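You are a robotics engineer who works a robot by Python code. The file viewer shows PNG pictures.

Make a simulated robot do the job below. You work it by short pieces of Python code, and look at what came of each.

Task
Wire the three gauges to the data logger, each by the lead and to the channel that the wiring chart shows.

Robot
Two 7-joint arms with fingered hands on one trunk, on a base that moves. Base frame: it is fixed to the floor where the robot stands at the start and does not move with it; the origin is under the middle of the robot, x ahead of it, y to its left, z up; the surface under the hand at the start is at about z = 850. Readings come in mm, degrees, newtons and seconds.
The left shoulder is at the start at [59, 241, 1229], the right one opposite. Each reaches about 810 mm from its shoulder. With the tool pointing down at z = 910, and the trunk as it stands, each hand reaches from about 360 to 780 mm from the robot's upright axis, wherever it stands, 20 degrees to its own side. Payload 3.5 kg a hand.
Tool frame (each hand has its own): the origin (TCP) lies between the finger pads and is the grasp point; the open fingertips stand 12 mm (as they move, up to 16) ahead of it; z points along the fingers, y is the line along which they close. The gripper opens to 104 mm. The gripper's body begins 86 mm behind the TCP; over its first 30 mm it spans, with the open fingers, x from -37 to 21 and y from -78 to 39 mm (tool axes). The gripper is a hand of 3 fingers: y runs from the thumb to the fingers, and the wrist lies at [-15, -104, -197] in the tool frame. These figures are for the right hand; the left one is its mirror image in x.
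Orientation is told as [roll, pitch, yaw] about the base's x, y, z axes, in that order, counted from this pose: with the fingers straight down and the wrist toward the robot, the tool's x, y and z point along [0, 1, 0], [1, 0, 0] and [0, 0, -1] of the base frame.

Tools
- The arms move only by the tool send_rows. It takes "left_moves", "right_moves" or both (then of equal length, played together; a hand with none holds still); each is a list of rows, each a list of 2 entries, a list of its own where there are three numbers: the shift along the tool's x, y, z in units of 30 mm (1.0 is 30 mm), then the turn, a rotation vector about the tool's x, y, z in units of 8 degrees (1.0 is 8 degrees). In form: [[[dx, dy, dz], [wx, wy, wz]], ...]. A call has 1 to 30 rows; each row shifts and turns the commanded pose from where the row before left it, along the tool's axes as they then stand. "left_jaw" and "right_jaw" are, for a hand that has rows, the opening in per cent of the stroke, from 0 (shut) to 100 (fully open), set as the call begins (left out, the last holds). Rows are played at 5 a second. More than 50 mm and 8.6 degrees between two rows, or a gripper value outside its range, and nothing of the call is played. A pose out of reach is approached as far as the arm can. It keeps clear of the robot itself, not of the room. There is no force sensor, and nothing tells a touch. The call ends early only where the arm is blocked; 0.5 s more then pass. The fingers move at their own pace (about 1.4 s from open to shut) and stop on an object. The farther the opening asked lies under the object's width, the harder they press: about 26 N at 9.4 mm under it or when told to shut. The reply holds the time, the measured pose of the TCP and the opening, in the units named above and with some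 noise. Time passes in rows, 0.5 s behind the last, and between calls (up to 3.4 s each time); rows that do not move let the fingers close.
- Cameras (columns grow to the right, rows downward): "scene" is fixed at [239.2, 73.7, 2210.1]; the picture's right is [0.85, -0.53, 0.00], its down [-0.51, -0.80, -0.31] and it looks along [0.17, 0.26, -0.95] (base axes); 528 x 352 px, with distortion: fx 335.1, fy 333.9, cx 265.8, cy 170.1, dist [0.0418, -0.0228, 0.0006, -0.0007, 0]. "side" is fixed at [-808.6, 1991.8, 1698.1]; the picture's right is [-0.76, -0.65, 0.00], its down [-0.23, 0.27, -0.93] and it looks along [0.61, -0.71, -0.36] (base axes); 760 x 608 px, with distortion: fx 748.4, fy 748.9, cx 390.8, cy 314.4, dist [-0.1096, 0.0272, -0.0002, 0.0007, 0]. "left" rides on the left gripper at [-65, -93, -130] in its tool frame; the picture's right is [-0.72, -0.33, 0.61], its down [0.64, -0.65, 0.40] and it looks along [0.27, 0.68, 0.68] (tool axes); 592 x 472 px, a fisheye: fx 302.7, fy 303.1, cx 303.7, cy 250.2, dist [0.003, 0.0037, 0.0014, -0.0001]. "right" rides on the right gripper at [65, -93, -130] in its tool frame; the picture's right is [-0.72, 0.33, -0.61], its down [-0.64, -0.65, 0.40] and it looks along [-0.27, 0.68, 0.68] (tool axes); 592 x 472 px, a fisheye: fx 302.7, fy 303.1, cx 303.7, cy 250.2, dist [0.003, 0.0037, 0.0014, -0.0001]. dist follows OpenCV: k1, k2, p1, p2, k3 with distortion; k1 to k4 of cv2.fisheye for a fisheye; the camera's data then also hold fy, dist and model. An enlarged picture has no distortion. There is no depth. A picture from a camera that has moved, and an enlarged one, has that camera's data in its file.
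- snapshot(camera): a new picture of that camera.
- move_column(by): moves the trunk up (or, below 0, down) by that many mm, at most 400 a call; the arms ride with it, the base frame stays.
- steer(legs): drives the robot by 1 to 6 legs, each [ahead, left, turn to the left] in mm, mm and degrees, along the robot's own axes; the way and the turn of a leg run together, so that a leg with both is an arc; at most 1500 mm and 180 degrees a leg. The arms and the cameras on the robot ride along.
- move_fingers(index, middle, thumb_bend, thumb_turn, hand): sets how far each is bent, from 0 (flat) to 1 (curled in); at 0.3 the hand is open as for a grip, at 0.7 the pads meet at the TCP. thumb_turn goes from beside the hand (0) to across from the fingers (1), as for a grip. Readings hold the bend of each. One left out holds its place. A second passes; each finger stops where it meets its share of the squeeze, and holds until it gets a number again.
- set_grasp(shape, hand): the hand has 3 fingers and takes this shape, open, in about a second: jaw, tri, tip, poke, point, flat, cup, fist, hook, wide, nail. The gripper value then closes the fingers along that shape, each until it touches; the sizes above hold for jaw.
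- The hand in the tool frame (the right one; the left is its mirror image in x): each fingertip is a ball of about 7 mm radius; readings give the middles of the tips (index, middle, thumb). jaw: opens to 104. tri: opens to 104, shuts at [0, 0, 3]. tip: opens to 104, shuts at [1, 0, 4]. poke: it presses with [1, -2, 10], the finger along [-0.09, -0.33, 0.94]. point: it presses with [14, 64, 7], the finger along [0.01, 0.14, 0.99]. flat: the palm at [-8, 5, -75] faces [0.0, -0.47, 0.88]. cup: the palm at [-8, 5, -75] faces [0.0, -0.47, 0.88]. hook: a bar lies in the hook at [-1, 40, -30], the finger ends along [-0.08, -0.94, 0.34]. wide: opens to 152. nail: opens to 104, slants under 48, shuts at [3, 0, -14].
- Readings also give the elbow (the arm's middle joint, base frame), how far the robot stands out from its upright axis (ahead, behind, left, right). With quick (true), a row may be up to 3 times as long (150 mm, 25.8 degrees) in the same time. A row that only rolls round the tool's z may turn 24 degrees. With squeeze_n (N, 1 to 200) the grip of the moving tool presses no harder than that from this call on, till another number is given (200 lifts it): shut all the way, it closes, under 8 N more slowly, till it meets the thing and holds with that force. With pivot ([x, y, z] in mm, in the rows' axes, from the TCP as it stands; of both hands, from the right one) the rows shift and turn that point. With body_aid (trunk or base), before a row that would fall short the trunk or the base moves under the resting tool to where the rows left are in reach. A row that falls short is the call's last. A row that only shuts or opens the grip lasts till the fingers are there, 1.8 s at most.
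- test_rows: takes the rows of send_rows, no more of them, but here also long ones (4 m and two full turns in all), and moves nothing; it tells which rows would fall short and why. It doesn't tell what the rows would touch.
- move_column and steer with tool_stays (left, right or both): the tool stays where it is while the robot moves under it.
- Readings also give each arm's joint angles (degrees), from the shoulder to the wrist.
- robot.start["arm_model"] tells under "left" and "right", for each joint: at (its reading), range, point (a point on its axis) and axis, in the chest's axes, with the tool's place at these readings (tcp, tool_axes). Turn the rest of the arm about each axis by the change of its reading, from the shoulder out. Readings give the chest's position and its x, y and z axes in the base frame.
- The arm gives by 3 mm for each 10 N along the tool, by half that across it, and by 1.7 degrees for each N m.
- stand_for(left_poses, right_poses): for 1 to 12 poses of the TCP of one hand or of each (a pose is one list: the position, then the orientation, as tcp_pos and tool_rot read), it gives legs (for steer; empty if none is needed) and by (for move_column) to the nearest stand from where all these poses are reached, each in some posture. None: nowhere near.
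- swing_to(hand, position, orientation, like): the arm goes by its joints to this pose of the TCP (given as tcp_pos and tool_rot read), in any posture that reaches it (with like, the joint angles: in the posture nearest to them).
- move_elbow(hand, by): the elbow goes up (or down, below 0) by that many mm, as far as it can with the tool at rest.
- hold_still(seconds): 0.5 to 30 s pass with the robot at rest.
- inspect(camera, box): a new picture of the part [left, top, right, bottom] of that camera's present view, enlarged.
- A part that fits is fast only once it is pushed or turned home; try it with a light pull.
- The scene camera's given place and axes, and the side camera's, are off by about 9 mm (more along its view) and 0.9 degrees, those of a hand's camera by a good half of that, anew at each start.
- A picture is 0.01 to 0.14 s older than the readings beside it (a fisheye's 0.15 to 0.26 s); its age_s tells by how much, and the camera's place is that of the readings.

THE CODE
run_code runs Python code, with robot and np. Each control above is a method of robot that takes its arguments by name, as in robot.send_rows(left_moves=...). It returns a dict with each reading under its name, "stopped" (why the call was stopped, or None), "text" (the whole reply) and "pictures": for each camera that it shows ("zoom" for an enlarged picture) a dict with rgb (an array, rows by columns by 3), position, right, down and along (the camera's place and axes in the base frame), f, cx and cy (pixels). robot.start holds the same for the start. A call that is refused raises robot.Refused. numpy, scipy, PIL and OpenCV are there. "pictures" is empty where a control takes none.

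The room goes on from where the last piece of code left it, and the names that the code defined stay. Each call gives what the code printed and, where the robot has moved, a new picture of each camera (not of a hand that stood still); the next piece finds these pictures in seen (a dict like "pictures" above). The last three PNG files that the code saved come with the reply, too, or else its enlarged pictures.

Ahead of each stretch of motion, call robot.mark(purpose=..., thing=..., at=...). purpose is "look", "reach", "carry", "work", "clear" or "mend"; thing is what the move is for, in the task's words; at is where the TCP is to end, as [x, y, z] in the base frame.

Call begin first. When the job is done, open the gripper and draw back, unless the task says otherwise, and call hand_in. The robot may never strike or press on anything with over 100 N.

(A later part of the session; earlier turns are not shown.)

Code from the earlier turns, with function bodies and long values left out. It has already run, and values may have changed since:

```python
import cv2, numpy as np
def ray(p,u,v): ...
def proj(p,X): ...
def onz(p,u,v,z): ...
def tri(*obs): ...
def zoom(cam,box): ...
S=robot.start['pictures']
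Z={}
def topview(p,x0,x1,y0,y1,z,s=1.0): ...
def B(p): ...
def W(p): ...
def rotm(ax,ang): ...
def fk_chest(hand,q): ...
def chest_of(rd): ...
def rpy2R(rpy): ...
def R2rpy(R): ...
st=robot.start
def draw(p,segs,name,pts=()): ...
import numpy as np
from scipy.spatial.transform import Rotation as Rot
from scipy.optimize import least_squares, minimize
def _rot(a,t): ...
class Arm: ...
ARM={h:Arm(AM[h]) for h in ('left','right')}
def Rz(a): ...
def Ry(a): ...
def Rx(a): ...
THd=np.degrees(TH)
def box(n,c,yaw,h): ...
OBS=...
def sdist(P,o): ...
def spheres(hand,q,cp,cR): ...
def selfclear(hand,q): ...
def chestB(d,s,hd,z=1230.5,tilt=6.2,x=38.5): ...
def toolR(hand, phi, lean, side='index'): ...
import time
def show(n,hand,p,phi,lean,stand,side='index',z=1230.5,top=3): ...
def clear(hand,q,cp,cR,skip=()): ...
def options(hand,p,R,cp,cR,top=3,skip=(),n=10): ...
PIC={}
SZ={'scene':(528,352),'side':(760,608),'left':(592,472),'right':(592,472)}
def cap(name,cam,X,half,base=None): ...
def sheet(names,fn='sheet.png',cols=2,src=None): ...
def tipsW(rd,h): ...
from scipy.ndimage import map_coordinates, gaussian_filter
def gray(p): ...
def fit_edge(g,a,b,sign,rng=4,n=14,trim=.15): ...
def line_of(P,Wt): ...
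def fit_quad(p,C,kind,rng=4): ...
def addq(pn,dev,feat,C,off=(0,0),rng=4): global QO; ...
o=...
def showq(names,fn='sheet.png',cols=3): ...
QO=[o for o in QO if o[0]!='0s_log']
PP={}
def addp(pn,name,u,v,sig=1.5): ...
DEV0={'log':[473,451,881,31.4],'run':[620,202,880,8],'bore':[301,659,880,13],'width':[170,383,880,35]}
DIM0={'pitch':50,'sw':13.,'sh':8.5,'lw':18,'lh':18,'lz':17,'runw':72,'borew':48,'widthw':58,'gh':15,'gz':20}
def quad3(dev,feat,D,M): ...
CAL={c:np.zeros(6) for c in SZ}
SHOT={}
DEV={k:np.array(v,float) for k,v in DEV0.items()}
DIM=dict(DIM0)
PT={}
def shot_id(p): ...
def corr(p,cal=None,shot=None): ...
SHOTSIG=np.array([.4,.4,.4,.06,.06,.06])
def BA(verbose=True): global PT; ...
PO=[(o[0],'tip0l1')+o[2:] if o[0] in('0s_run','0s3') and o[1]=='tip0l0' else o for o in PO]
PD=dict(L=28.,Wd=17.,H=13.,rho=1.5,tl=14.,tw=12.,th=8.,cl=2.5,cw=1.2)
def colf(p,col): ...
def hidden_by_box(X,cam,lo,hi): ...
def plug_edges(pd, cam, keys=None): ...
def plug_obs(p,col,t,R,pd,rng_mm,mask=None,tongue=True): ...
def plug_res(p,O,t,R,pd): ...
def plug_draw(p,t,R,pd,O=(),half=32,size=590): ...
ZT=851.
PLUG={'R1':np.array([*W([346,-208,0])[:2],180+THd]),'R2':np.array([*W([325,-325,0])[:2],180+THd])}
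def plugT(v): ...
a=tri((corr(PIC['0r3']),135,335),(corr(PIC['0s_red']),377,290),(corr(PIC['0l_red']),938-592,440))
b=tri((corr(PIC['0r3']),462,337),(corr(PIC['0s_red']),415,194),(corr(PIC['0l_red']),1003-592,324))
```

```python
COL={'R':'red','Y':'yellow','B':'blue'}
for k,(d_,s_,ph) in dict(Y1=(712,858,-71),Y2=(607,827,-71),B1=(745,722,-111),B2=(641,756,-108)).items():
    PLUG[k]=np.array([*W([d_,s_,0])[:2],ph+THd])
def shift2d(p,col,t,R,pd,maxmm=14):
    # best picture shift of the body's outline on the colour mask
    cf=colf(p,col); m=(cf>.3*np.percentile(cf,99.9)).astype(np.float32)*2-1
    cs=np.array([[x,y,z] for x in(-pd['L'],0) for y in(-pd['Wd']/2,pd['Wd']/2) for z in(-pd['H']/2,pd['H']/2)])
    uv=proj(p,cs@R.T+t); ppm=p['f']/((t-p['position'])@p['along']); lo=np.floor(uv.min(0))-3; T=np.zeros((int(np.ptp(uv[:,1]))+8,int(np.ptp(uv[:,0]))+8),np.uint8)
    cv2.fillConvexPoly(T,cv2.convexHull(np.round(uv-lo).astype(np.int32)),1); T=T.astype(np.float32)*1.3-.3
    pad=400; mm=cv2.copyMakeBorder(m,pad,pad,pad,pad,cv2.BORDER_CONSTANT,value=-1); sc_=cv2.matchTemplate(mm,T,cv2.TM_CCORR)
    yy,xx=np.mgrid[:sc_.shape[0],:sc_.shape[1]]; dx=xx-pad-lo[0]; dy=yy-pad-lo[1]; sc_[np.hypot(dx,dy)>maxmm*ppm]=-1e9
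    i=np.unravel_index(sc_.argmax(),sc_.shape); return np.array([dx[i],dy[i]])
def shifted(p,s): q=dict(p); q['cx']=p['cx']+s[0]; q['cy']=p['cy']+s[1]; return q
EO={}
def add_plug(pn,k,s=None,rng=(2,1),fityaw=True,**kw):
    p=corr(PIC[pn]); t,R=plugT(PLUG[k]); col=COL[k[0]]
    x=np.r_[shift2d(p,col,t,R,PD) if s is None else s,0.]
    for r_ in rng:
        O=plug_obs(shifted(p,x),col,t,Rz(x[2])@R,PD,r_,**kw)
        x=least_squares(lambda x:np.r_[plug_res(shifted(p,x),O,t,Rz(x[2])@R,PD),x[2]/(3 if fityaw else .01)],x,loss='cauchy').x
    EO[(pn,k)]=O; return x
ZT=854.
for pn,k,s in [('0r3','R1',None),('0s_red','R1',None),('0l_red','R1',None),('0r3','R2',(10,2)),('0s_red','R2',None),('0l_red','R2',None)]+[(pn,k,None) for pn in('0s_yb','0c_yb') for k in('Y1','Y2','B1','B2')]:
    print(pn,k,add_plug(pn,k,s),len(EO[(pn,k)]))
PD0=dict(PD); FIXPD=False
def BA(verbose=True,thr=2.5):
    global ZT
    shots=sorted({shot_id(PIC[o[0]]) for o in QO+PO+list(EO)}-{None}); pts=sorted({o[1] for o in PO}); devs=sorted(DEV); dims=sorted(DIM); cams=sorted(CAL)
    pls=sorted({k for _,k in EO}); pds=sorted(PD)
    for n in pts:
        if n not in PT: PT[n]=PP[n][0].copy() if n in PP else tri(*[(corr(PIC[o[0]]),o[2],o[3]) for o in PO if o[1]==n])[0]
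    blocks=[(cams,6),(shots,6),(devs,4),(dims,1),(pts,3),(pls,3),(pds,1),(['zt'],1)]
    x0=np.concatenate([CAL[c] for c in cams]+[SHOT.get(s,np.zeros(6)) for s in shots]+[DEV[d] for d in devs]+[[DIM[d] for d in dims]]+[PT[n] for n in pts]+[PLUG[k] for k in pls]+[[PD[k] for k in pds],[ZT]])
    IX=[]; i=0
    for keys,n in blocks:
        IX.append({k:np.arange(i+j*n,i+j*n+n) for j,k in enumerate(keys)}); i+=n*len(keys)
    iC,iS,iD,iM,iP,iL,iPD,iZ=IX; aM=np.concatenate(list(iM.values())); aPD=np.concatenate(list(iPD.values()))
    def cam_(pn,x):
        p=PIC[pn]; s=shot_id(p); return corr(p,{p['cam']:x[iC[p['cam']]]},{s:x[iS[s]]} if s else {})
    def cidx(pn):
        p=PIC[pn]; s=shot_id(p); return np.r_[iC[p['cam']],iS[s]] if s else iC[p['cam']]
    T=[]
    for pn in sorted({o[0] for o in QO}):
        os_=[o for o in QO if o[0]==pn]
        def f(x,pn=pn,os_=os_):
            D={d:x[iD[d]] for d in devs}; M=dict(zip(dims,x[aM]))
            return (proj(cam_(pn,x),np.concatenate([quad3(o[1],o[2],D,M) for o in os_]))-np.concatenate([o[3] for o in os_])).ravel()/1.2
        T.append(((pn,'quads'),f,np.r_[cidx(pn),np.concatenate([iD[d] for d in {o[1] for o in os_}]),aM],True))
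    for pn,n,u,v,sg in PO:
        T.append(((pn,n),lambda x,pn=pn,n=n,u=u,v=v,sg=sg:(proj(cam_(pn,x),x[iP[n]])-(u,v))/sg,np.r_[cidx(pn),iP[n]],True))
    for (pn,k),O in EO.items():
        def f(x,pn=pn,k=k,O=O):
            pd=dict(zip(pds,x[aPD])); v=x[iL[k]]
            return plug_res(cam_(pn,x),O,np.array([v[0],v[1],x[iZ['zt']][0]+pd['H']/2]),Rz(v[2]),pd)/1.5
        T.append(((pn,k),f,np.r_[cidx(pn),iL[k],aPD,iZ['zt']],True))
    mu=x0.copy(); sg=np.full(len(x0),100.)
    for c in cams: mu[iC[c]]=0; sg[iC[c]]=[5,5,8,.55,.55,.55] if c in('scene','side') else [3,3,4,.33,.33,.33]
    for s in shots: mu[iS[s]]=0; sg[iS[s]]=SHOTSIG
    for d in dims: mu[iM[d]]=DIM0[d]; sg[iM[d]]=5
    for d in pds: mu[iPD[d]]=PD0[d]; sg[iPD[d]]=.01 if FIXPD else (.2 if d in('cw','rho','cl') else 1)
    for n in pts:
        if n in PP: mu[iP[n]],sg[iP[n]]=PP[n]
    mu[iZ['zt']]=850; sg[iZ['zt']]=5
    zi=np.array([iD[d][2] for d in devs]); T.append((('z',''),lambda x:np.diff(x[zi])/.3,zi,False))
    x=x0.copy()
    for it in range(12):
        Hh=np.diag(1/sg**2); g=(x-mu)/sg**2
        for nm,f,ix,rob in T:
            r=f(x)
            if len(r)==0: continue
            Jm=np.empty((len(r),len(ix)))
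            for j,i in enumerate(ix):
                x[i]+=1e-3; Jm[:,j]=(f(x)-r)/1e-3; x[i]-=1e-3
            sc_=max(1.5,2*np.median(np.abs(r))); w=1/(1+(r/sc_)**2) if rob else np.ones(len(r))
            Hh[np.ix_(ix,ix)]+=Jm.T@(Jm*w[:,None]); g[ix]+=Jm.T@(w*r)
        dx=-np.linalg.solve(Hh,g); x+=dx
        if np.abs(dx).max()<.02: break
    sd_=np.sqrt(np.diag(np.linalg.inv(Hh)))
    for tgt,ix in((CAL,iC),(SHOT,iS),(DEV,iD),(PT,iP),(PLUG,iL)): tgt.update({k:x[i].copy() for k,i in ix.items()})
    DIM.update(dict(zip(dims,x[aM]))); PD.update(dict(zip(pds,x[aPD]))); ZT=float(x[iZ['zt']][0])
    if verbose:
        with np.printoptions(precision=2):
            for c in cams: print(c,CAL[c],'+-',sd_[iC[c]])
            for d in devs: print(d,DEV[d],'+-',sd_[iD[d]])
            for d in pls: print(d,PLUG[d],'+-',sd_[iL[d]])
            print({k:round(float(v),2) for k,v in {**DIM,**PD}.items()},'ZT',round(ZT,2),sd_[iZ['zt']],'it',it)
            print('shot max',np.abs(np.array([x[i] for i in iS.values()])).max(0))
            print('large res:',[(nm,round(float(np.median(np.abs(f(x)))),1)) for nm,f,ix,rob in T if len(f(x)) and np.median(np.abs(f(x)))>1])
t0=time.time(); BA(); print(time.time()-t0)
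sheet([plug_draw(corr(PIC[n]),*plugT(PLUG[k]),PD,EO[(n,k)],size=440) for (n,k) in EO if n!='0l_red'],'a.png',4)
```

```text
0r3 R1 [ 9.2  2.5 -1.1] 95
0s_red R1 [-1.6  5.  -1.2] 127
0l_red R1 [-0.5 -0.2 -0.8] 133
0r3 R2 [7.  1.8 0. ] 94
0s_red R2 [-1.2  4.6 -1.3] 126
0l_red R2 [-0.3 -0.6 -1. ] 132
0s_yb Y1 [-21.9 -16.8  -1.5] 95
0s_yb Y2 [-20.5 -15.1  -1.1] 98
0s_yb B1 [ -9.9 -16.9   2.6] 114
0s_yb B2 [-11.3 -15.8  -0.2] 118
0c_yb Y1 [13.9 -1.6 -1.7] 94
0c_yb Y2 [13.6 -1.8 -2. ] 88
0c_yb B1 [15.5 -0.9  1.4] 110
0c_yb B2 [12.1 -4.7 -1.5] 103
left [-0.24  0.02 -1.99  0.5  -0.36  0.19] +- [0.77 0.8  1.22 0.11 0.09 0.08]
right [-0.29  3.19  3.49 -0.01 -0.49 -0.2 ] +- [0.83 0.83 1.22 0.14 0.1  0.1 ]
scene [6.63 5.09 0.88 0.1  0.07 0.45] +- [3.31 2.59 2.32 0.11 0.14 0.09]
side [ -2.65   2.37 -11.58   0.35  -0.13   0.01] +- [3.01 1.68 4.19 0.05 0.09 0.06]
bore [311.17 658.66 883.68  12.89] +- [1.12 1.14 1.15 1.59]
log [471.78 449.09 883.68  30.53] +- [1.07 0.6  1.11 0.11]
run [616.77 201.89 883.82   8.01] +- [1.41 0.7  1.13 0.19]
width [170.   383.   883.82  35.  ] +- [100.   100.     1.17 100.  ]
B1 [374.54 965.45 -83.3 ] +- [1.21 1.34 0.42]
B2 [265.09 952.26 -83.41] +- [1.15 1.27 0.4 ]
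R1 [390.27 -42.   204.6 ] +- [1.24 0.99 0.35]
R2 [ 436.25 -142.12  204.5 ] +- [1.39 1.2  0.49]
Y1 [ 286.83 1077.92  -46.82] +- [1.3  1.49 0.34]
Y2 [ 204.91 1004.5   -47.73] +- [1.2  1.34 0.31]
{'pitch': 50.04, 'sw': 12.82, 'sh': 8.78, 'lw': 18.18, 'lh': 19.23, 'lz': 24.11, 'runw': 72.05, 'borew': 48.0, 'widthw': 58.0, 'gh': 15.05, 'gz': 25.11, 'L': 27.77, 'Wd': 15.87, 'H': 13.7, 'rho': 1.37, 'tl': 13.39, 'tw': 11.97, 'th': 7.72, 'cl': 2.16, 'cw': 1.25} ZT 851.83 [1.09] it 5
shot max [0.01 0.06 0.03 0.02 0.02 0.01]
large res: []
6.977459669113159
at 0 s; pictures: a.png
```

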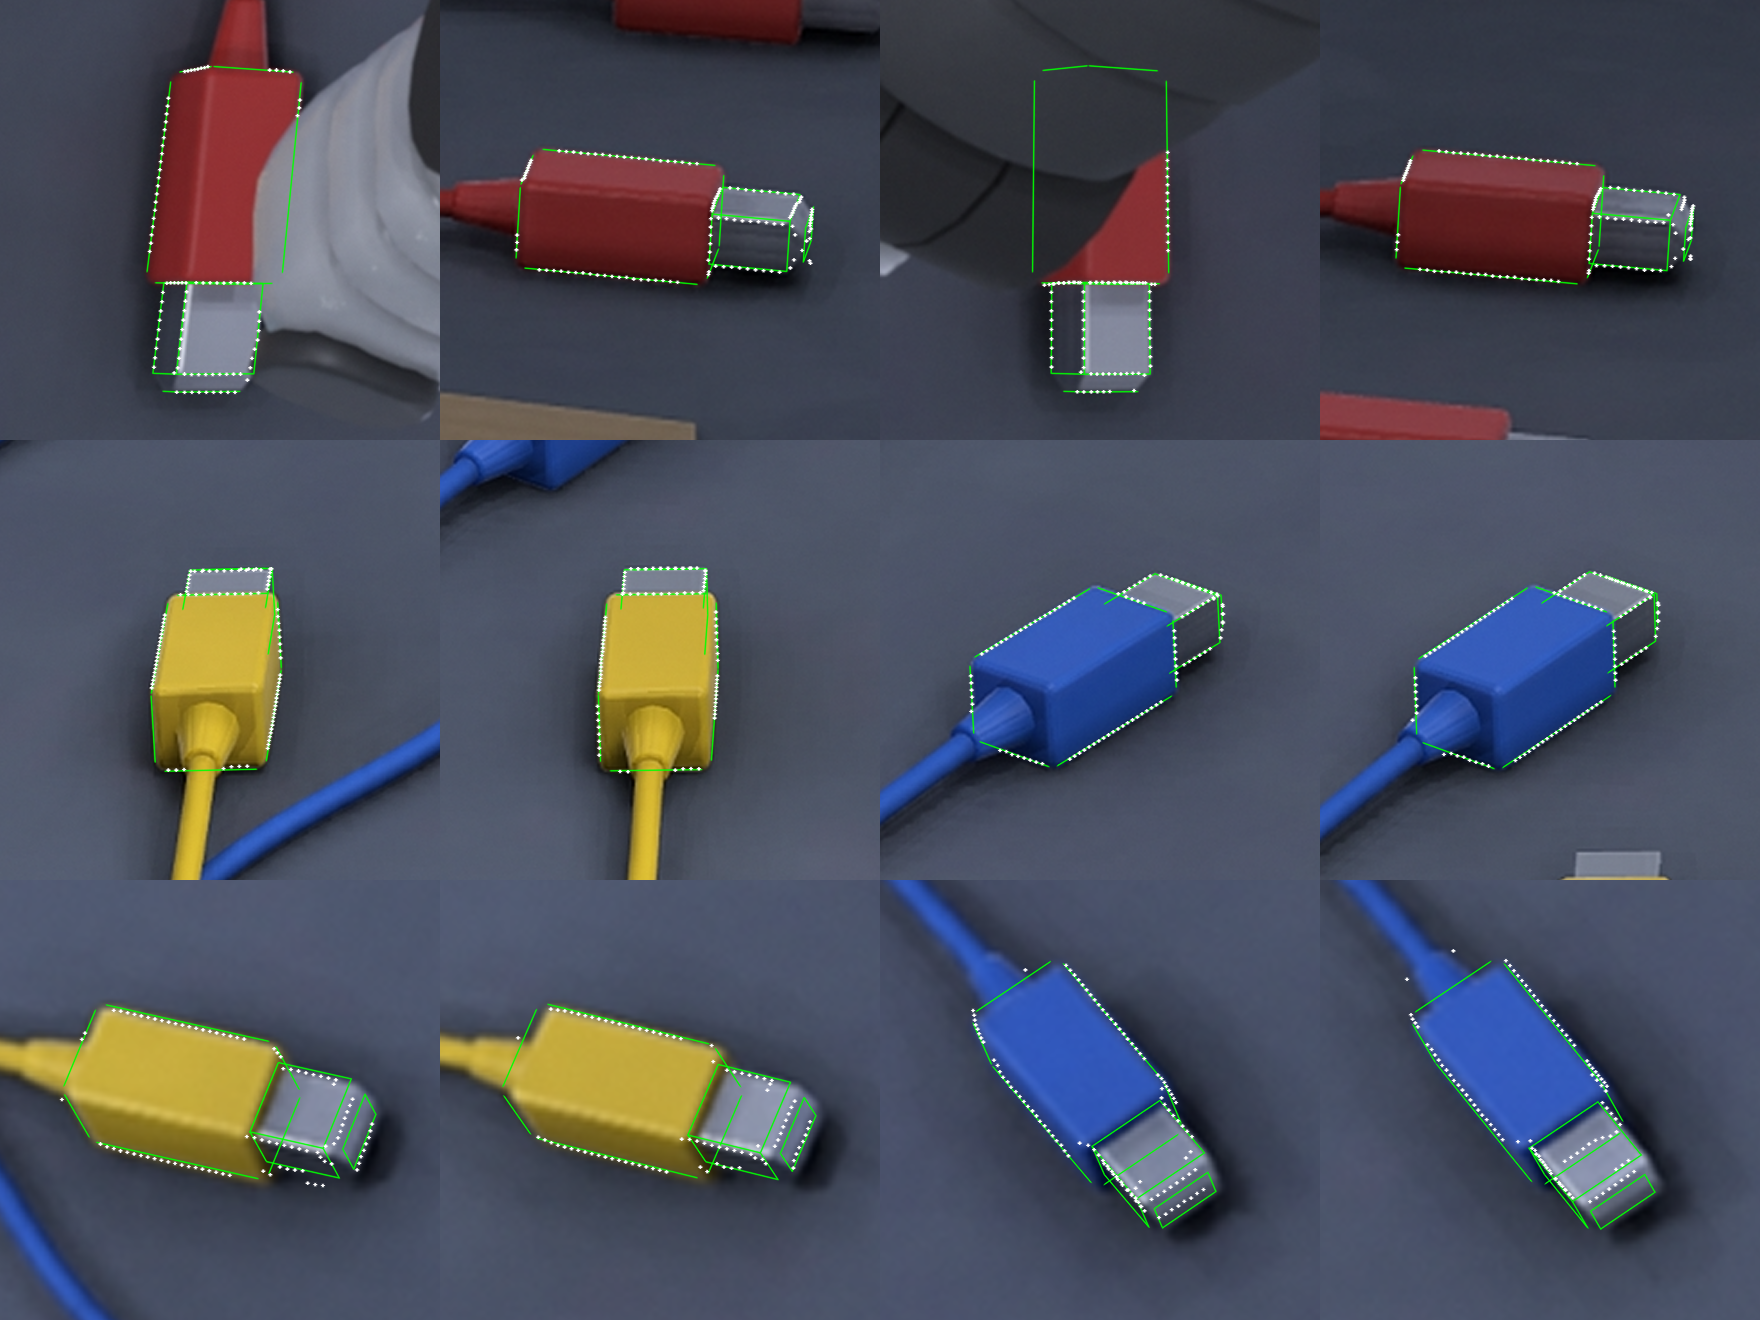

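```python
from scipy.interpolate import make_interp_spline, BSpline
from scipy.spatial.transform import Slerp
RD=dict(robot.start); LOG=[]
RW=Rz(THd)
def upd(r):
    for k,v in r.items():
        if k not in('pictures','text'): RD[k]=v
    if 'left_tcp_pos' in r: LOG.append({k:v for k,v in r.items() if k not in('pictures',)})
    return r
def poseW(h,rd=None):
    rd=rd or RD; return np.array(rd[h+'_tcp_pos'],float),rpy2R(rd[h+'_tool_rot'])
def poseB(h,rd=None):
    p,R=poseW(h,rd); return B(p),RW.T@R
def chestNow():
    cp,cR=chest_of(RD); u,_,v=np.linalg.svd(cR); return B(cp),RW.T@(u@v)
def standNow():
    x,y,hd=RD['robot x, y, heading']; b=B([x,y,0]); return b[0],b[1],hd-THd
def status():
    print('t',RD['time'],'stopped',RD.get('stopped'),'stand',np.array(standNow()),'chest',RD['chest position'],'tilt',round(np.degrees(np.arcsin(RD['chest axes'][2][0])),1))
    for h in('left','right'):
        p,R=poseB(h); q=RD[h+'_joint angles']
        print(h,p,R2rpy(R),'w',RD[h+'_gripper_width'],'q',np.round(q),'elbow',B(RD[h+'_elbow']),'clear',clear(h,q,*chestNow()),'tips',RD[h+'_fingertips'])
def dense(wps,rad=60,n=400):
    # waypoints (p,R) -> finely sampled path with rounded corners
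    P=np.array([w[0] for w in wps],float); Rs=Rot.from_matrix([w[1] for w in wps])
    L=np.array([max(np.linalg.norm(P[i+1]-P[i]),(Rs[i].inv()*Rs[i+1]).magnitude()*180/np.pi*5,1e-3) for i in range(len(P)-1)])
    s=np.r_[0,np.cumsum(L)]; u=np.linspace(0,s[-1],n); sl=Slerp(s,Rs)
    rad=np.broadcast_to(rad,(max(len(P)-2,0),))
    Pp=np.stack([np.interp(u,s,P[:,k]) for k in range(3)],1); Rr=sl(np.clip(u,0,s[-1])).as_quat()
    for i in range(1,len(P)-1):
        r=min(rad[i-1],L[i-1]*(.5 if i>1 else .9),L[i]*(.5 if i<len(P)-2 else .9)); m=np.abs(u-s[i])<r
        if not m.any(): continue
        t=((u[m]-s[i]+r)/(2*r))[:,None]; a=P[i]+(P[i-1]-P[i])*r/L[i-1]; b=P[i]+(P[i+1]-P[i])*r/L[i]
        Pp[m]=(1-t)**2*a+2*t*(1-t)*P[i]+t*t*b
        va=(Rs[i].inv()*Rs[i-1]).as_rotvec()*r/L[i-1]; vb=(Rs[i].inv()*Rs[i+1]).as_rotvec()*r/L[i]
        Rr[m]=(Rs[i]*Rot.from_rotvec((1-t)**2*va+t*t*vb)).as_quat()
    return Pp,Rot.from_quat(Rr)
def sample(wps,vmax=42,wmax=8.2,rad=60,nrows=None,ease=True):
    Pp,Rr=dense(wps,rad); c=np.maximum(np.linalg.norm(np.diff(Pp,axis=0),axis=1)/vmax,np.degrees((Rr[:-1].inv()*Rr[1:]).magnitude())/wmax)+1e-9
    c=np.r_[0,np.cumsum(c)]
    def prof(n):
        w=np.ones(n)
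        if ease and n>=4: w[0]=.5; w[-1]=.3; w[-2]=.7
        elif ease and n>=2: w[-1]=.6
        return w
    n=1
    while prof(n).sum()<c[-1]-1e-6: n+=1
    n=max(n,nrows or 0); w=prof(n); tt=np.minimum(np.cumsum(w)/w.sum()*c[-1],c[-1])
    return list(zip(np.stack([np.interp(tt,c,Pp[:,k]) for k in range(3)],1),Slerp(c,Rr)(tt).as_matrix()))
def torows(start,poses):
    p,R=start; rows=[]
    for p2,R2 in poses:
        rows.append([[round(float(v),5) for v in R.T@(p2-p)/30],[round(float(v),5) for v in np.degrees(Rot.from_matrix(R.T@R2).as_rotvec())/8]]); p,R=p2,R2
    return rows
def track(hand,q,poses,cp,cR,gain=1.0):
    A=ARM[hand]; Q=[]; q=np.array(q,float); okk=True
    for p,R in poses:
        pc,Rc=cR.T@(p-cp),cR.T@R
        q,ok=A.ik(pc,Rc,q,30)
        if gain:
            v=np.linalg.svd(A.jac(q)[2])[2][-1]
            def cost(q): return (np.maximum(0,30-np.minimum(q-A.lo,A.hi-q))**2).sum()+.3*max(0,50-selfclear(hand,q))**2
            c=[cost(q+v*k) for k in(-4,0,4)]; k=(-4,0,4)[int(np.argmin(np.array(c)+[2,0,2]))]
            if k: q,ok=A.ik(pc,Rc,np.clip(q+v*k*gain,A.lo,A.hi),30)
        okk&=ok; Q.append(q.copy())
    return Q,okk
def armarm(ql,qr):
    a,ra=spheres('left',ql,np.zeros(3),np.eye(3)); b,rb=spheres('right',qr,np.zeros(3),np.eye(3))
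    for h,q in(('left',ql),('right',qr)):
        p,R,_,_=ARM[h].fk(q); ex=np.array([p+R@[0,25,0],p+R@[0,-25,0]])
        if h=='left': a=np.vstack([a,ex]); ra=np.r_[ra,18,18]
        else: b=np.vstack([b,ex]); rb=np.r_[rb,18,18]
    return float((np.linalg.norm(a[:,None]-b[None],axis=2)-ra[:,None]-rb[None]).min())
def report(hand,Q,cp,cR,every=3):
    for i,q in enumerate(Q):
        if i%every==0 or i==len(Q)-1: print('  ',hand,i,np.round(q),clear(hand,q,cp,cR),'self',round(selfclear(hand,q)),'elbow',np.round(cR@ARM[hand].fk(q)[2][3]+cp))
def plugB(k):
    t,R=plugT(PLUG[k]); return B(t),PLUG[k][2]-THd
def devB(dev,feat='s'):
    return B(quad3(dev,feat,DEV,DIM).mean(0)),DEV[dev][3]-THd
for k in PLUG: print(k,*plugB(k))
print(devB('log','s1'),devB('log','s2'),devB('log','s3'),devB('run'),devB('bore'))
cp,cR=chestNow(); up=np.array([0,0,70.]); cp=cp+up
pl,Rl=poseB('left'); pr,Rr=poseB('right'); pl=pl+up; pr=pr+up
RL2=toolR('left',179.2,20)
wl=[(pl,Rl),(np.array([400,100,1170]),Rz(-30)@Rl),(np.array([352,-311,990]),RL2),(np.array([352,-311,930]),RL2)]
Pl=sample(wl,rad=100); print(len(Pl))
Ql,ok=track('left',RD['left_joint angles'],Pl,cp,cR); print(ok); report('left',Ql,cp,cR)
for tgt,yaw in [((200,-220,1050),90),((220,-200,1000),90),((200,-230,1100),70)]:
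    wr=[(pr,Rr),(np.array(tgt,float),toolR('right',yaw+90,20))]
    Pr=sample(wr); Qr,ok=track('right',RD['right_joint angles'],Pr,cp,cR); print(tgt,ok,len(Pr)); report('right',Qr,cp,cR,4)
    print([round(armarm(Ql[i],Qr[min(i,len(Qr)-1)])) for i in range(len(Ql))])
```

```text
R1 [ 334.9 -204.8  858.7] 179.3048988962138
R2 [ 333.7 -314.9  858.7] 179.20230829962293
Y1 [720.  851.9 858.7] -72.11511998666988
Y2 [614.5 820.6 858.7] -73.0313536904729
B1 [751.2 712.8 858.7] -108.60226057821507
B2 [646.6 747.6 858.7] -108.7138022019137
(array([611.6, 279.1, 883.7]), np.float64(5.232479091207452)) (array([616.2, 229.3, 883.7]), np.float64(5.232479091207452)) (array([620.7, 179.5, 883.7]), np.float64(5.232479091207452)) (array([643.9, -81.1, 883.8]), np.float64(-17.290609610638032)) (array([562.8, 462.5, 883.7]), np.float64(-12.405063158858333))
22
False
   left 0 [ -48.   47.  104.  117.   98. -102.  -16.] (154, 'sign', 23) self 235 elbow [ 122.  475. 1195.]
   left 3 [-43.  51.  94. 136. 101. -97.  -1.] (180, 'widthpin', 23) self 233 elbow [ 150.  475. 1191.]
   left 6 [-52.  69.  87. 144. 101. -79.  13.] (191, 'widthpin', 23) self 154 elbow [ 221.  485. 1256.]
   left 9 [-66.  98.  86. 144.  89. -64.  31.] (166, 'sign', 7) self 85 elbow [ 342.  431. 1317.]
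   left 12 [-64. 124.  68. 137.  73. -47.  48.] (201, 'sign', 7) self 86 elbow [ 423.  326. 1354.]
   left 15 [-66. 147.  58. 119.  77. -26.  45.] (230, 'widthpin', 3) self 138 elbow [ 451.  212. 1365.]
   left 18 [-66. 147.  48. 117.  75.  -0.  41.] (227, 'widthpin', 3) self 143 elbow [ 452.  215. 1361.]
   left 21 [-66. 147.  42. 118.  79.   7.  31.] (225, 'widthpin', 3) self 129 elbow [ 452.  216. 1358.]
(200, -220, 1050) True 16
   right 0 [  91.    6.  -74.  115.   54. -111.   93.] (26, 'sidewall', 7) self 80 elbow [ 223. -374. 1278.]
   right 4 [ 89.  27. -77. 129.  64. -83.  66.] (-63, 'sidewall', 7) self 81 elbow [ 155. -465. 1271.]
   right 8 [ 82.  41. -75. 129.  85. -67.  22.] (-105, 'sidewall', 7) self 81 elbow [  91. -506. 1244.]
   right 12 [ 75.  45. -75. 122. 107. -72. -22.] (-110, 'sidewall', 7) self 108 elbow [  69. -511. 1222.]
   right 15 [ 73.  44. -76. 118. 113. -80. -38.] (-107, 'sidewall', 7) self 103 elbow [  70. -507. 1211.]
[216, 220, 228, 241, 258, 276, 293, 261, 227, 195, 167, 145, 130, 122, 109, 105, 103, 92, 98, 93, 86, 92]
(220, -200, 1000) True 16
   right 0 [  91.    6.  -75.  115.   53. -111.   93.] (26, 'sidewall', 7) self 80 elbow [ 223. -374. 1277.]
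   right 4 [ 88.  26. -79. 128.  62. -82.  67.] (-58, 'sidewall', 7) self 86 elbow [ 159. -460. 1265.]
   right 8 [ 81.  39. -80. 126.  80. -63.  23.] (-96, 'sidewall', 7) self 89 elbow [ 102. -498. 1236.]
   right 12 [ 75.  40. -82. 116. 102. -67. -24.] (-97, 'sidewall', 7) self 117 elbow [  88. -498. 1210.]
   right 15 [ 72.  38. -83. 111. 108. -74. -42.] (-89, 'sidewall', 7) self 118 elbow [  93. -490. 1196.]
[216, 219, 227, 240, 255, 273, 288, 252, 217, 184, 153, 128, 108, 95, 80, 74, 71, 61, 62, 60, 49, 55]
(200, -230, 1100) True 14
   right 0 [  91.    6.  -74.  116.   54. -111.   93.] (25, 'sidewall', 7) self 79 elbow [ 222. -375. 1278.]
   right 4 [ 89.  30. -74. 132.  66. -84.  68.] (-73, 'sidewall', 7) self 75 elbow [ 145. -474. 1273.]
   right 8 [ 81.  47. -70. 133.  89. -68.  24.] (-119, 'sidewall', 7) self 69 elbow [  63. -520. 1248.]
   right 12 [ 74.  53. -67. 127. 112. -73. -17.] (-127, 'sidewall', 7) self 101 elbow [  27. -528. 1232.]
   right 13 [ 73.  53. -67. 127. 113. -74. -20.] (-127, 'sidewall', 7) self 106 elbow [  26. -528. 1231.]
[216, 221, 231, 245, 263, 284, 306, 277, 246, 218, 193, 174, 158, 140, 124, 120, 118, 118, 113, 110, 100, 106]
at 0 s; pictures: none, as the robot has not moved
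```

```python
def fam(hand,p,R,cp,cR,n=12,step=6,branch=None):
    F=ARM[hand].family(cR.T@(np.array(p,float)-cp),cR.T@R,n=n,step=step)
    return [q for q in F if branch is None or np.sign(q[5])==branch]
def swingcheck(hand,q0,q1,cp,cR,n=25,verbose=False):
    Q=np.linspace(q0,q1,n); P=np.array([cR@ARM[hand].fk(q)[0]+cp for q in Q])
    cl=min((clear(hand,q,cp,cR) for q in Q),key=lambda c:c[0]); sf=min(selfclear(hand,q) for q in Q)
    tip=min(float(sdist(P,o).min()) for o in OBS)
    e=(P[-1]-P[0])/np.linalg.norm(P[-1]-P[0]); t=np.clip((P-P[0])@e,0,np.linalg.norm(P[-1]-P[0])); dev=np.linalg.norm(P-P[0]-t[:,None]*e,axis=1).max()
    if verbose: print(np.round(P[::3]))
    return dict(cl=cl,self=round(sf),tip=round(tip),dev=round(dev),sink=round(min(P[0,2],P[-1,2])-P[:,2].min()),len=round(np.linalg.norm(np.diff(P,axis=0),axis=1).sum()))
ql0=np.array(RD['left_joint angles']); qr0=np.array(RD['right_joint angles'])
F=fam('left',(352,-315,950),RL2,cp,cR,branch=-1)
for q in F:
    if ARM['left'].margin(q)>10 and q[2]<0: print(np.round(q),np.round(cR@ARM['left'].fk(q)[2][3]+cp),swingcheck('left',ql0,q,cp,cR,13))
RR1=toolR('right',179.3,20)
for z in(950,865):
  print('R1',z)
  for q in fam('right',(353,-205,z),RR1,cp,cR,branch=-1):
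    if ARM['right'].margin(q)>5 and clear('right',q,cp,cR)[0]>0: print(np.round(q),np.round(cR@ARM['right'].fk(q)[2][3]+cp),clear('right',q,cp,cR),round(selfclear('right',q)))
```

```text
[  89.   -0. -116.   66.  127.  -29.  -16.] [ 414.   40. 1250.] {'cl': (-52, 'widtharm', 12), 'self': 100, 'tip': 51, 'dev': 137, 'sink': 0, 'len': 1085}
[  91.   -1. -118.   66.  132.  -28.  -19.] [ 413.   37. 1256.] {'cl': (-52, 'widtharm', 12), 'self': 99, 'tip': 52, 'dev': 143, 'sink': 0, 'len': 1102}
[  92.   -2. -120.   66.  136.  -27.  -21.] [ 412.   34. 1262.] {'cl': (-48, 'widtharm', 12), 'self': 97, 'tip': 54, 'dev': 154, 'sink': 0, 'len': 1120}
[  93.   -2. -123.   66.  141.  -26.  -24.] [ 411.   31. 1268.] {'cl': (-47, 'widtharm', 10), 'self': 96, 'tip': 54, 'dev': 165, 'sink': 0, 'len': 1137}
[  94.   -3. -125.   66.  145.  -25.  -26.] [ 410.   28. 1272.] {'cl': (-47, 'widtharm', 10), 'self': 95, 'tip': 54, 'dev': 175, 'sink': 0, 'len': 1154}
[  95.   -4. -127.   66.  150.  -24.  -29.] [ 408.   25. 1277.] {'cl': (-47, 'widtharm', 10), 'self': 93, 'tip': 54, 'dev': 186, 'sink': 0, 'len': 1170}
[  88.    0. -113.   66.  123.  -31.  -14.] [ 414.   43. 1244.] {'cl': (-49, 'widtharm', 12), 'self': 101, 'tip': 50, 'dev': 140, 'sink': 0, 'len': 1067}
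[  86.    1. -110.   66.  118.  -32.  -12.] [ 415.   46. 1236.] {'cl': (-45, 'widtharm', 13), 'self': 102, 'tip': 49, 'dev': 143, 'sink': 0, 'len': 1049}
[  85.    2. -107.   66.  114.  -34.  -11.] [ 414.   49. 1229.] {'cl': (-45, 'widtharm', 13), 'self': 102, 'tip': 48, 'dev': 146, 'sink': 0, 'len': 1032}
[  83.    2. -104.   66.  110.  -36.   -9.] [ 414.   52. 1221.] {'cl': (-41, 'widtharm', 13), 'self': 103, 'tip': 47, 'dev': 150, 'sink': 0, 'len': 1016}
[  81.    3. -100.   66.  106.  -38.   -8.] [ 412.   55. 1213.] {'cl': (-39, 'widtharm', 14), 'self': 102, 'tip': 47, 'dev': 153, 'sink': 0, 'len': 1000}
[ 79.   3. -97.  66. 102. -40.  -8.] [ 411.   57. 1204.] {'cl': (-36, 'widtharm', 14), 'self': 102, 'tip': 45, 'dev': 156, 'sink': 0, 'len': 986}
[ 77.   3. -94.  66.  98. -42.  -7.] [ 408.   59. 1196.] {'cl': (-37, 'widtharm', 10), 'self': 101, 'tip': 44, 'dev': 159, 'sink': 0, 'len': 973}
[ 75.   3. -90.  66.  95. -44.  -7.] [ 405.   61. 1187.] {'cl': (-43, 'widtharm', 10), 'self': 99, 'tip': 43, 'dev': 162, 'sink': 0, 'len': 961}
[ 72.   3. -86.  66.  91. -47.  -6.] [ 402.   62. 1178.] {'cl': (-48, 'widtharm', 10), 'self': 97, 'tip': 42, 'dev': 167, 'sink': 0, 'len': 952}
[ 70.   3. -83.  66.  88. -49.  -6.] [ 398.   63. 1169.] {'cl': (-45, 'widtharm', 10), 'self': 95, 'tip': 41, 'dev': 171, 'sink': 0, 'len': 944}
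[ 68.   2. -79.  66.  84. -51.  -7.] [ 393.   63. 1160.] {'cl': (-48, 'widtharm', 12), 'self': 92, 'tip': 40, 'dev': 176, 'sink': 0, 'len': 939}
[ 66.   2. -75.  66.  81. -54.  -7.] [ 388.   63. 1152.] {'cl': (-54, 'widtharm', 12), 'self': 88, 'tip': 39, 'dev': 180, 'sink': 0, 'len': 936}
[ 64.   1. -71.  66.  78. -56.  -7.] [ 383.   63. 1144.] {'cl': (-52, 'widtharm', 12), 'self': 84, 'tip': 39, 'dev': 185, 'sink': 0, 'len': 936}
[ 62.   1. -68.  66.  75. -59.  -8.] [ 376.   62. 1136.] {'cl': (-54, 'widtharm', 13), 'self': 80, 'tip': 41, 'dev': 190, 'sink': 7, 'len': 937}
[ 59.  -0. -64.  66.  71. -61.  -9.] [ 370.   60. 1128.] {'cl': (-56, 'widtharm', 14), 'self': 75, 'tip': 40, 'dev': 195, 'sink': 15, 'len': 940}
[ 57.  -2. -60.  66.  68. -63. -10.] [ 363.   59. 1121.] {'cl': (-51, 'widtharm', 15), 'self': 70, 'tip': 35, 'dev': 199, 'sink': 25, 'len': 945}
[ 55.  -3. -56.  66.  65. -66. -11.] [ 355.   56. 1115.] {'cl': (-48, 'widtharm', 15), 'self': 64, 'tip': 31, 'dev': 205, 'sink': 35, 'len': 950}
[ 54.  -4. -53.  66.  62. -68. -12.] [ 347.   53. 1109.] {'cl': (-41, 'widtharm', 15), 'self': 58, 'tip': 27, 'dev': 210, 'sink': 45, 'len': 957}
[ 52.  -6. -49.  66.  59. -70. -14.] [ 339.   50. 1103.] {'cl': (-38, 'widtharm', 16), 'self': 52, 'tip': 23, 'dev': 215, 'sink': 54, 'len': 964}
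[ 50.  -7. -45.  66.  55. -72. -15.] [ 331.   46. 1098.] {'cl': (-32, 'widtharm', 16), 'self': 45, 'tip': 19, 'dev': 220, 'sink': 64, 'len': 972}
[ 48.  -9. -42.  66.  52. -74. -17.] [ 322.   42. 1094.] {'cl': (-34, 'sign', 20), 'self': 39, 'tip': 14, 'dev': 227, 'sink': 73, 'len': 981}
[ 47. -11. -38.  66.  49. -76. -18.] [ 313.   37. 1091.] {'cl': (-30, 'sign', 20), 'self': 32, 'tip': 7, 'dev': 234, 'sink': 82, 'len': 990}
[ 45. -13. -35.  66.  45. -78. -20.] [ 304.   32. 1088.] {'cl': (-28, 'sign', 23), 'self': 24, 'tip': 2, 'dev': 241, 'sink': 91, 'len': 1000}
R1 950
[ 59.  11. -58.  67.  89. -97. -60.] [ 162. -379. 1129.] (14, 'sidewall', 7) 108
[ 57.  10. -54.  67.  86. -99. -60.] [ 161. -372. 1122.] (20, 'sidewall', 7) 103
[  56.    8.  -50.   67.   82. -101.  -60.] [ 159. -365. 1116.] (26, 'sidewall', 7) 97
[  54.    7.  -47.   67.   79. -104.  -61.] [ 158. -358. 1110.] (33, 'sidewall', 7) 92
[  52.    5.  -43.   67.   75. -106.  -61.] [ 157. -350. 1104.] (40, 'sidewall', 7) 86
[  51.    4.  -39.   67.   72. -108.  -62.] [ 157. -341. 1099.] (48, 'sidewall', 7) 80
[ 61.  12. -62.  67.  92. -94. -60.] [ 164. -385. 1137.] (9, 'sidewall', 7) 112
[ 63.  13. -65.  67.  96. -92. -60.] [ 166. -391. 1144.] (5, 'sidewall', 7) 117
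[ 65.  14. -69.  67.  99. -90. -60.] [ 168. -396. 1152.] (1, 'sidewall', 7) 120
[  97.    9. -129.   67.  156.  -62.  -81.] [ 213. -393. 1282.] (3, 'sidewall', 6) 123
R1 865
[  43.  -10.  -14.   51.   37. -109.  -84.] [ 158. -272. 1080.] (67, 'bench', 23) 32
[  44.   -9.  -18.   51.   41. -108.  -83.] [ 157. -279. 1080.] (67, 'bench', 23) 36
[  44.   -7.  -21.   51.   45. -107.  -81.] [ 157. -286. 1080.] (67, 'bench', 23) 40
[  45.   -6.  -25.   51.   49. -106.  -80.] [ 156. -293. 1082.] (67, 'bench', 23) 45
[  46.   -4.  -29.   51.   53. -104.  -79.] [ 156. -300. 1083.] (67, 'bench', 23) 50
[  47.   -3.  -32.   51.   57. -103.  -78.] [ 156. -307. 1085.] (67, 'bench', 23) 55
[  48.   -1.  -36.   51.   61. -101.  -77.] [ 157. -313. 1088.] (67, 'bench', 23) 59
[ 49.  -0. -40.  51.  65. -99. -76.] [ 157. -320. 1091.] (67, 'bench', 23) 64
[ 50.   1. -44.  51.  69. -98. -75.] [ 158. -326. 1094.] (64, 'sidewall', 7) 69
[ 51.   2. -48.  51.  73. -96. -75.] [ 159. -332. 1097.] (58, 'sidewall', 7) 73
[ 52.   4. -52.  51.  76. -94. -74.] [ 161. -338. 1102.] (53, 'sidewall', 7) 78
[ 54.   5. -55.  51.  80. -92. -74.] [ 162. -343. 1106.] (49, 'sidewall', 7) 82
[ 55.   6. -59.  51.  84. -91. -74.] [ 164. -348. 1111.] (45, 'sidewall', 7) 86
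[ 57.   6. -63.  51.  88. -89. -73.] [ 166. -353. 1116.] (41, 'sidewall', 7) 90
[ 58.   7. -67.  51.  91. -87. -73.] [ 168. -357. 1121.] (38, 'sidewall', 7) 93
[ 60.   8. -71.  51.  95. -85. -74.] [ 170. -361. 1126.] (35, 'sidewall', 7) 96
[ 61.   8. -75.  51.  99. -83. -74.] [ 173. -364. 1132.] (33, 'sidewall', 7) 99
[ 63.   9. -79.  51. 103. -81. -74.] [ 175. -367. 1138.] (31, 'sidewall', 7) 102
[ 65.   9. -83.  51. 106. -80. -75.] [ 178. -370. 1144.] (30, 'sidewall', 7) 104
[ 66.   9. -87.  51. 110. -78. -75.] [ 181. -372. 1150.] (29, 'sidewall', 7) 106
[ 68.   9. -91.  51. 114. -76. -76.] [ 184. -373. 1156.] (29, 'sidewall', 7) 107
[ 70.   9. -95.  51. 118. -75. -77.] [ 187. -374. 1162.] (29, 'sidewall', 7) 109
[ 71.   9. -99.  51. 122. -73. -78.] [ 190. -375. 1168.] (29, 'sidewall', 7) 110
[  73.    8. -103.   51.  125.  -72.  -79.] [ 193. -375. 1174.] (30, 'sidewall', 6) 110
[  75.    8. -107.   51.  129.  -70.  -80.] [ 196. -374. 1180.] (29, 'sidewall', 6) 111
[  76.    7. -110.   51.  133.  -69.  -81.] [ 200. -374. 1185.] (29, 'sidewall', 6) 111
[  78.    7. -114.   51.  137.  -68.  -82.] [ 203. -372. 1191.] (29, 'sidewall', 6) 111
[  79.    6. -118.   51.  141.  -67.  -84.] [ 206. -371. 1197.] (29, 'sidewall', 6) 110
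[  81.    5. -122.   51.  145.  -66.  -85.] [ 209. -368. 1202.] (30, 'sidewall', 6) 109
[  82.    4. -125.   51.  150.  -65.  -87.] [ 212. -366. 1207.] (32, 'sidewall', 6) 108
[  83.    3. -129.   51.  154.  -64.  -88.] [ 215. -363. 1212.] (33, 'sidewall', 6) 107
[  84.    2. -132.   51.  158.  -63.  -90.] [ 218. -360. 1217.] (36, 'sidewall', 6) 106
at 0 s; pictures: none, as the robot has not moved
```

```python
t0=time.time()
cp0,cR=chestNow()
for dz in (70,120):
  cp=cp0+[0,0,dz]
  for tgt,ph,ln in [((380,-150,1150),205,10),((400,-200,1100),195,15),((380,-250,1100),185,20),((380,-250,1180),185,20)]:
    F=fam('left',tgt,toolR('left',ph,ln),cp,cR,branch=-1,n=6,step=10); best=[]
    for q in F:
        if ARM['left'].margin(q)>12 and q[2]<0:
            s=swingcheck('left',ql0,q,cp,cR,13); best.append((s['cl'][0],q,s))
    best.sort(key=lambda t:-t[0])
    for b in best[:2]: print(dz,tgt,np.round(b[1]),np.round(cR@ARM['left'].fk(b[1])[2][3]+cp),b[2])
print(time.time()-t0)
```

```text
70 (400, -200, 1100) [ 129.   19. -134.  107.  120.  -15.   20.] [ 421.  152. 1440.] {'cl': (-19, 'widtharm', 7), 'self': 124, 'tip': 73, 'dev': 192, 'sink': 0, 'len': 1105}
70 (400, -200, 1100) [ 127.   20. -131.  107.  113.  -17.   25.] [ 427.  158. 1430.] {'cl': (-22, 'widthpin', 7), 'self': 131, 'tip': 71, 'dev': 174, 'sink': 0, 'len': 1069}
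70 (380, -250, 1100) [ 103.   20. -102.   92.  109.  -40.   11.] [ 453.  137. 1325.] {'cl': (-26, 'widthpin', 9), 'self': 146, 'tip': 61, 'dev': 136, 'sink': 0, 'len': 910}
70 (380, -250, 1100) [ 107.   19. -107.   92.  115.  -36.    8.] [ 450.  134. 1343.] {'cl': (-28, 'widthpin', 5), 'self': 141, 'tip': 62, 'dev': 133, 'sink': 0, 'len': 940}
70 (380, -250, 1180) [101.  20. -85.  91. 105. -56.  15.] [ 453.  139. 1326.] {'cl': (-23, 'widthpin', 9), 'self': 146, 'tip': 61, 'dev': 147, 'sink': 69, 'len': 841}
70 (380, -250, 1180) [ 124.   16. -117.   91.  140.  -36.   -3.] [ 424.  132. 1426.] {'cl': (-24, 'widthpin', 9), 'self': 122, 'tip': 71, 'dev': 124, 'sink': 46, 'len': 985}
120 (400, -200, 1100) [  95.   31. -100.  106.   79.  -41.   34.] [ 459.  192. 1336.] {'cl': (16, 'widthpin', 7), 'self': 174, 'tip': 100, 'dev': 132, 'sink': 0, 'len': 842}
120 (400, -200, 1100) [ 100.   30. -106.  106.   82.  -36.   35.] [ 459.  188. 1358.] {'cl': (12, 'widthpin', 7), 'self': 171, 'tip': 100, 'dev': 132, 'sink': 0, 'len': 874}
120 (380, -250, 1100) [  94.   20. -100.   91.  101.  -40.   11.] [ 454.  136. 1332.] {'cl': (7, 'widthpin', 7), 'self': 148, 'tip': 98, 'dev': 137, 'sink': 0, 'len': 904}
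120 (380, -250, 1100) [ 115.   11. -129.   91.  147.  -20.  -16.] [ 434.   99. 1426.] {'cl': (6, 'widthpin', 9), 'self': 117, 'tip': 105, 'dev': 200, 'sink': 0, 'len': 1118}
120 (380, -250, 1180) [ 118.   17. -117.   92.  133.  -32.   -0.] [ 436.  128. 1445.] {'cl': (9, 'widthpin', 7), 'self': 127, 'tip': 106, 'dev': 132, 'sink': 3, 'len': 997}
120 (380, -250, 1180) [ 120.   15. -121.   92.  139.  -30.   -5.] [ 431.  123. 1457.] {'cl': (9, 'widthpin', 7), 'self': 121, 'tip': 107, 'dev': 149, 'sink': 0, 'len': 1027}
7.010860919952393
at 0 s; pictures: none, as the robot has not moved
```

```python
robot.mark(purpose='reach',thing='red lead',at=[171,577,1302])
upd(robot.move_column(by=170)); status()
try:
    upd(robot.set_grasp(shape='tip',hand='both'))
except robot.Refused as e:
    print('refused',e)
    upd(robot.set_grasp(shape='tip',hand='left')); upd(robot.set_grasp(shape='tip',hand='right'))
status(); print(RD['left_bend'],RD['right_bend'],RD['trunk travel left (down, up)'])
```

```text
t 2.7 stopped None stand [  1.6   1.1 -25.3] chest [9.1, 0.6, 1400.6] tilt 1.4
left [ 401.2  448.4 1303.3] [  0.   -0.2 -25.3] w 103.8 q [ -30.   53.   94.  113.   86. -114.  -15.] elbow [ 162.5  475.6 1264.9] clear (253, 'sign', 23) tips [[-5.8, 58.1, 2.0], [10.8, 59.7, 3.4], [-0.4, -58.6, 1.8]]
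right [ 388.8 -129.  1259.3] [  0.    0.  -25.3] w 103.4 q [  80.    2.  -69.  107.   44. -115.   84.] elbow [ 202.1 -341.2 1347.4] clear (56, 'sidewall', 7) tips [[6.3, 58.1, 2.6], [-11.5, 59.4, 3.5], [0.1, -59.1, 1.6]]
refused no such shape or hand
t 4.5 stopped None stand [  1.6   1.1 -25.3] chest [8.8, 0.4, 1400.7] tilt 1.4
left [ 400.9  448.4 1303.8] [  0.   -0.2 -25.3] w 103.8 q [ -30.   53.   94.  113.   86. -114.  -15.] elbow [ 162.5  475.6 1264.9] clear (253, 'sign', 23) tips [[-0.9, 57.8, 2.1], [9.5, -3.0, -46.4], [-0.7, -59.7, 2.2]]
right [ 388.3 -129.9 1260. ] [  0.1   0.  -25.2] w 103.2 q [  80.    2.  -69.  107.   44. -115.   85.] elbow [ 202.1 -341.2 1347.4] clear (56, 'sidewall', 7) tips [[0.8, 57.6, 3.0], [-9.2, -2.5, -46.0], [0.1, -59.1, 1.6]]
[0.3, 0.93, 0.3, 0.97] [0.31, 0.92, 0.3, 0.97] [-495.0, 259.0]
at 5 s; pictures: scene, right, left, side
```

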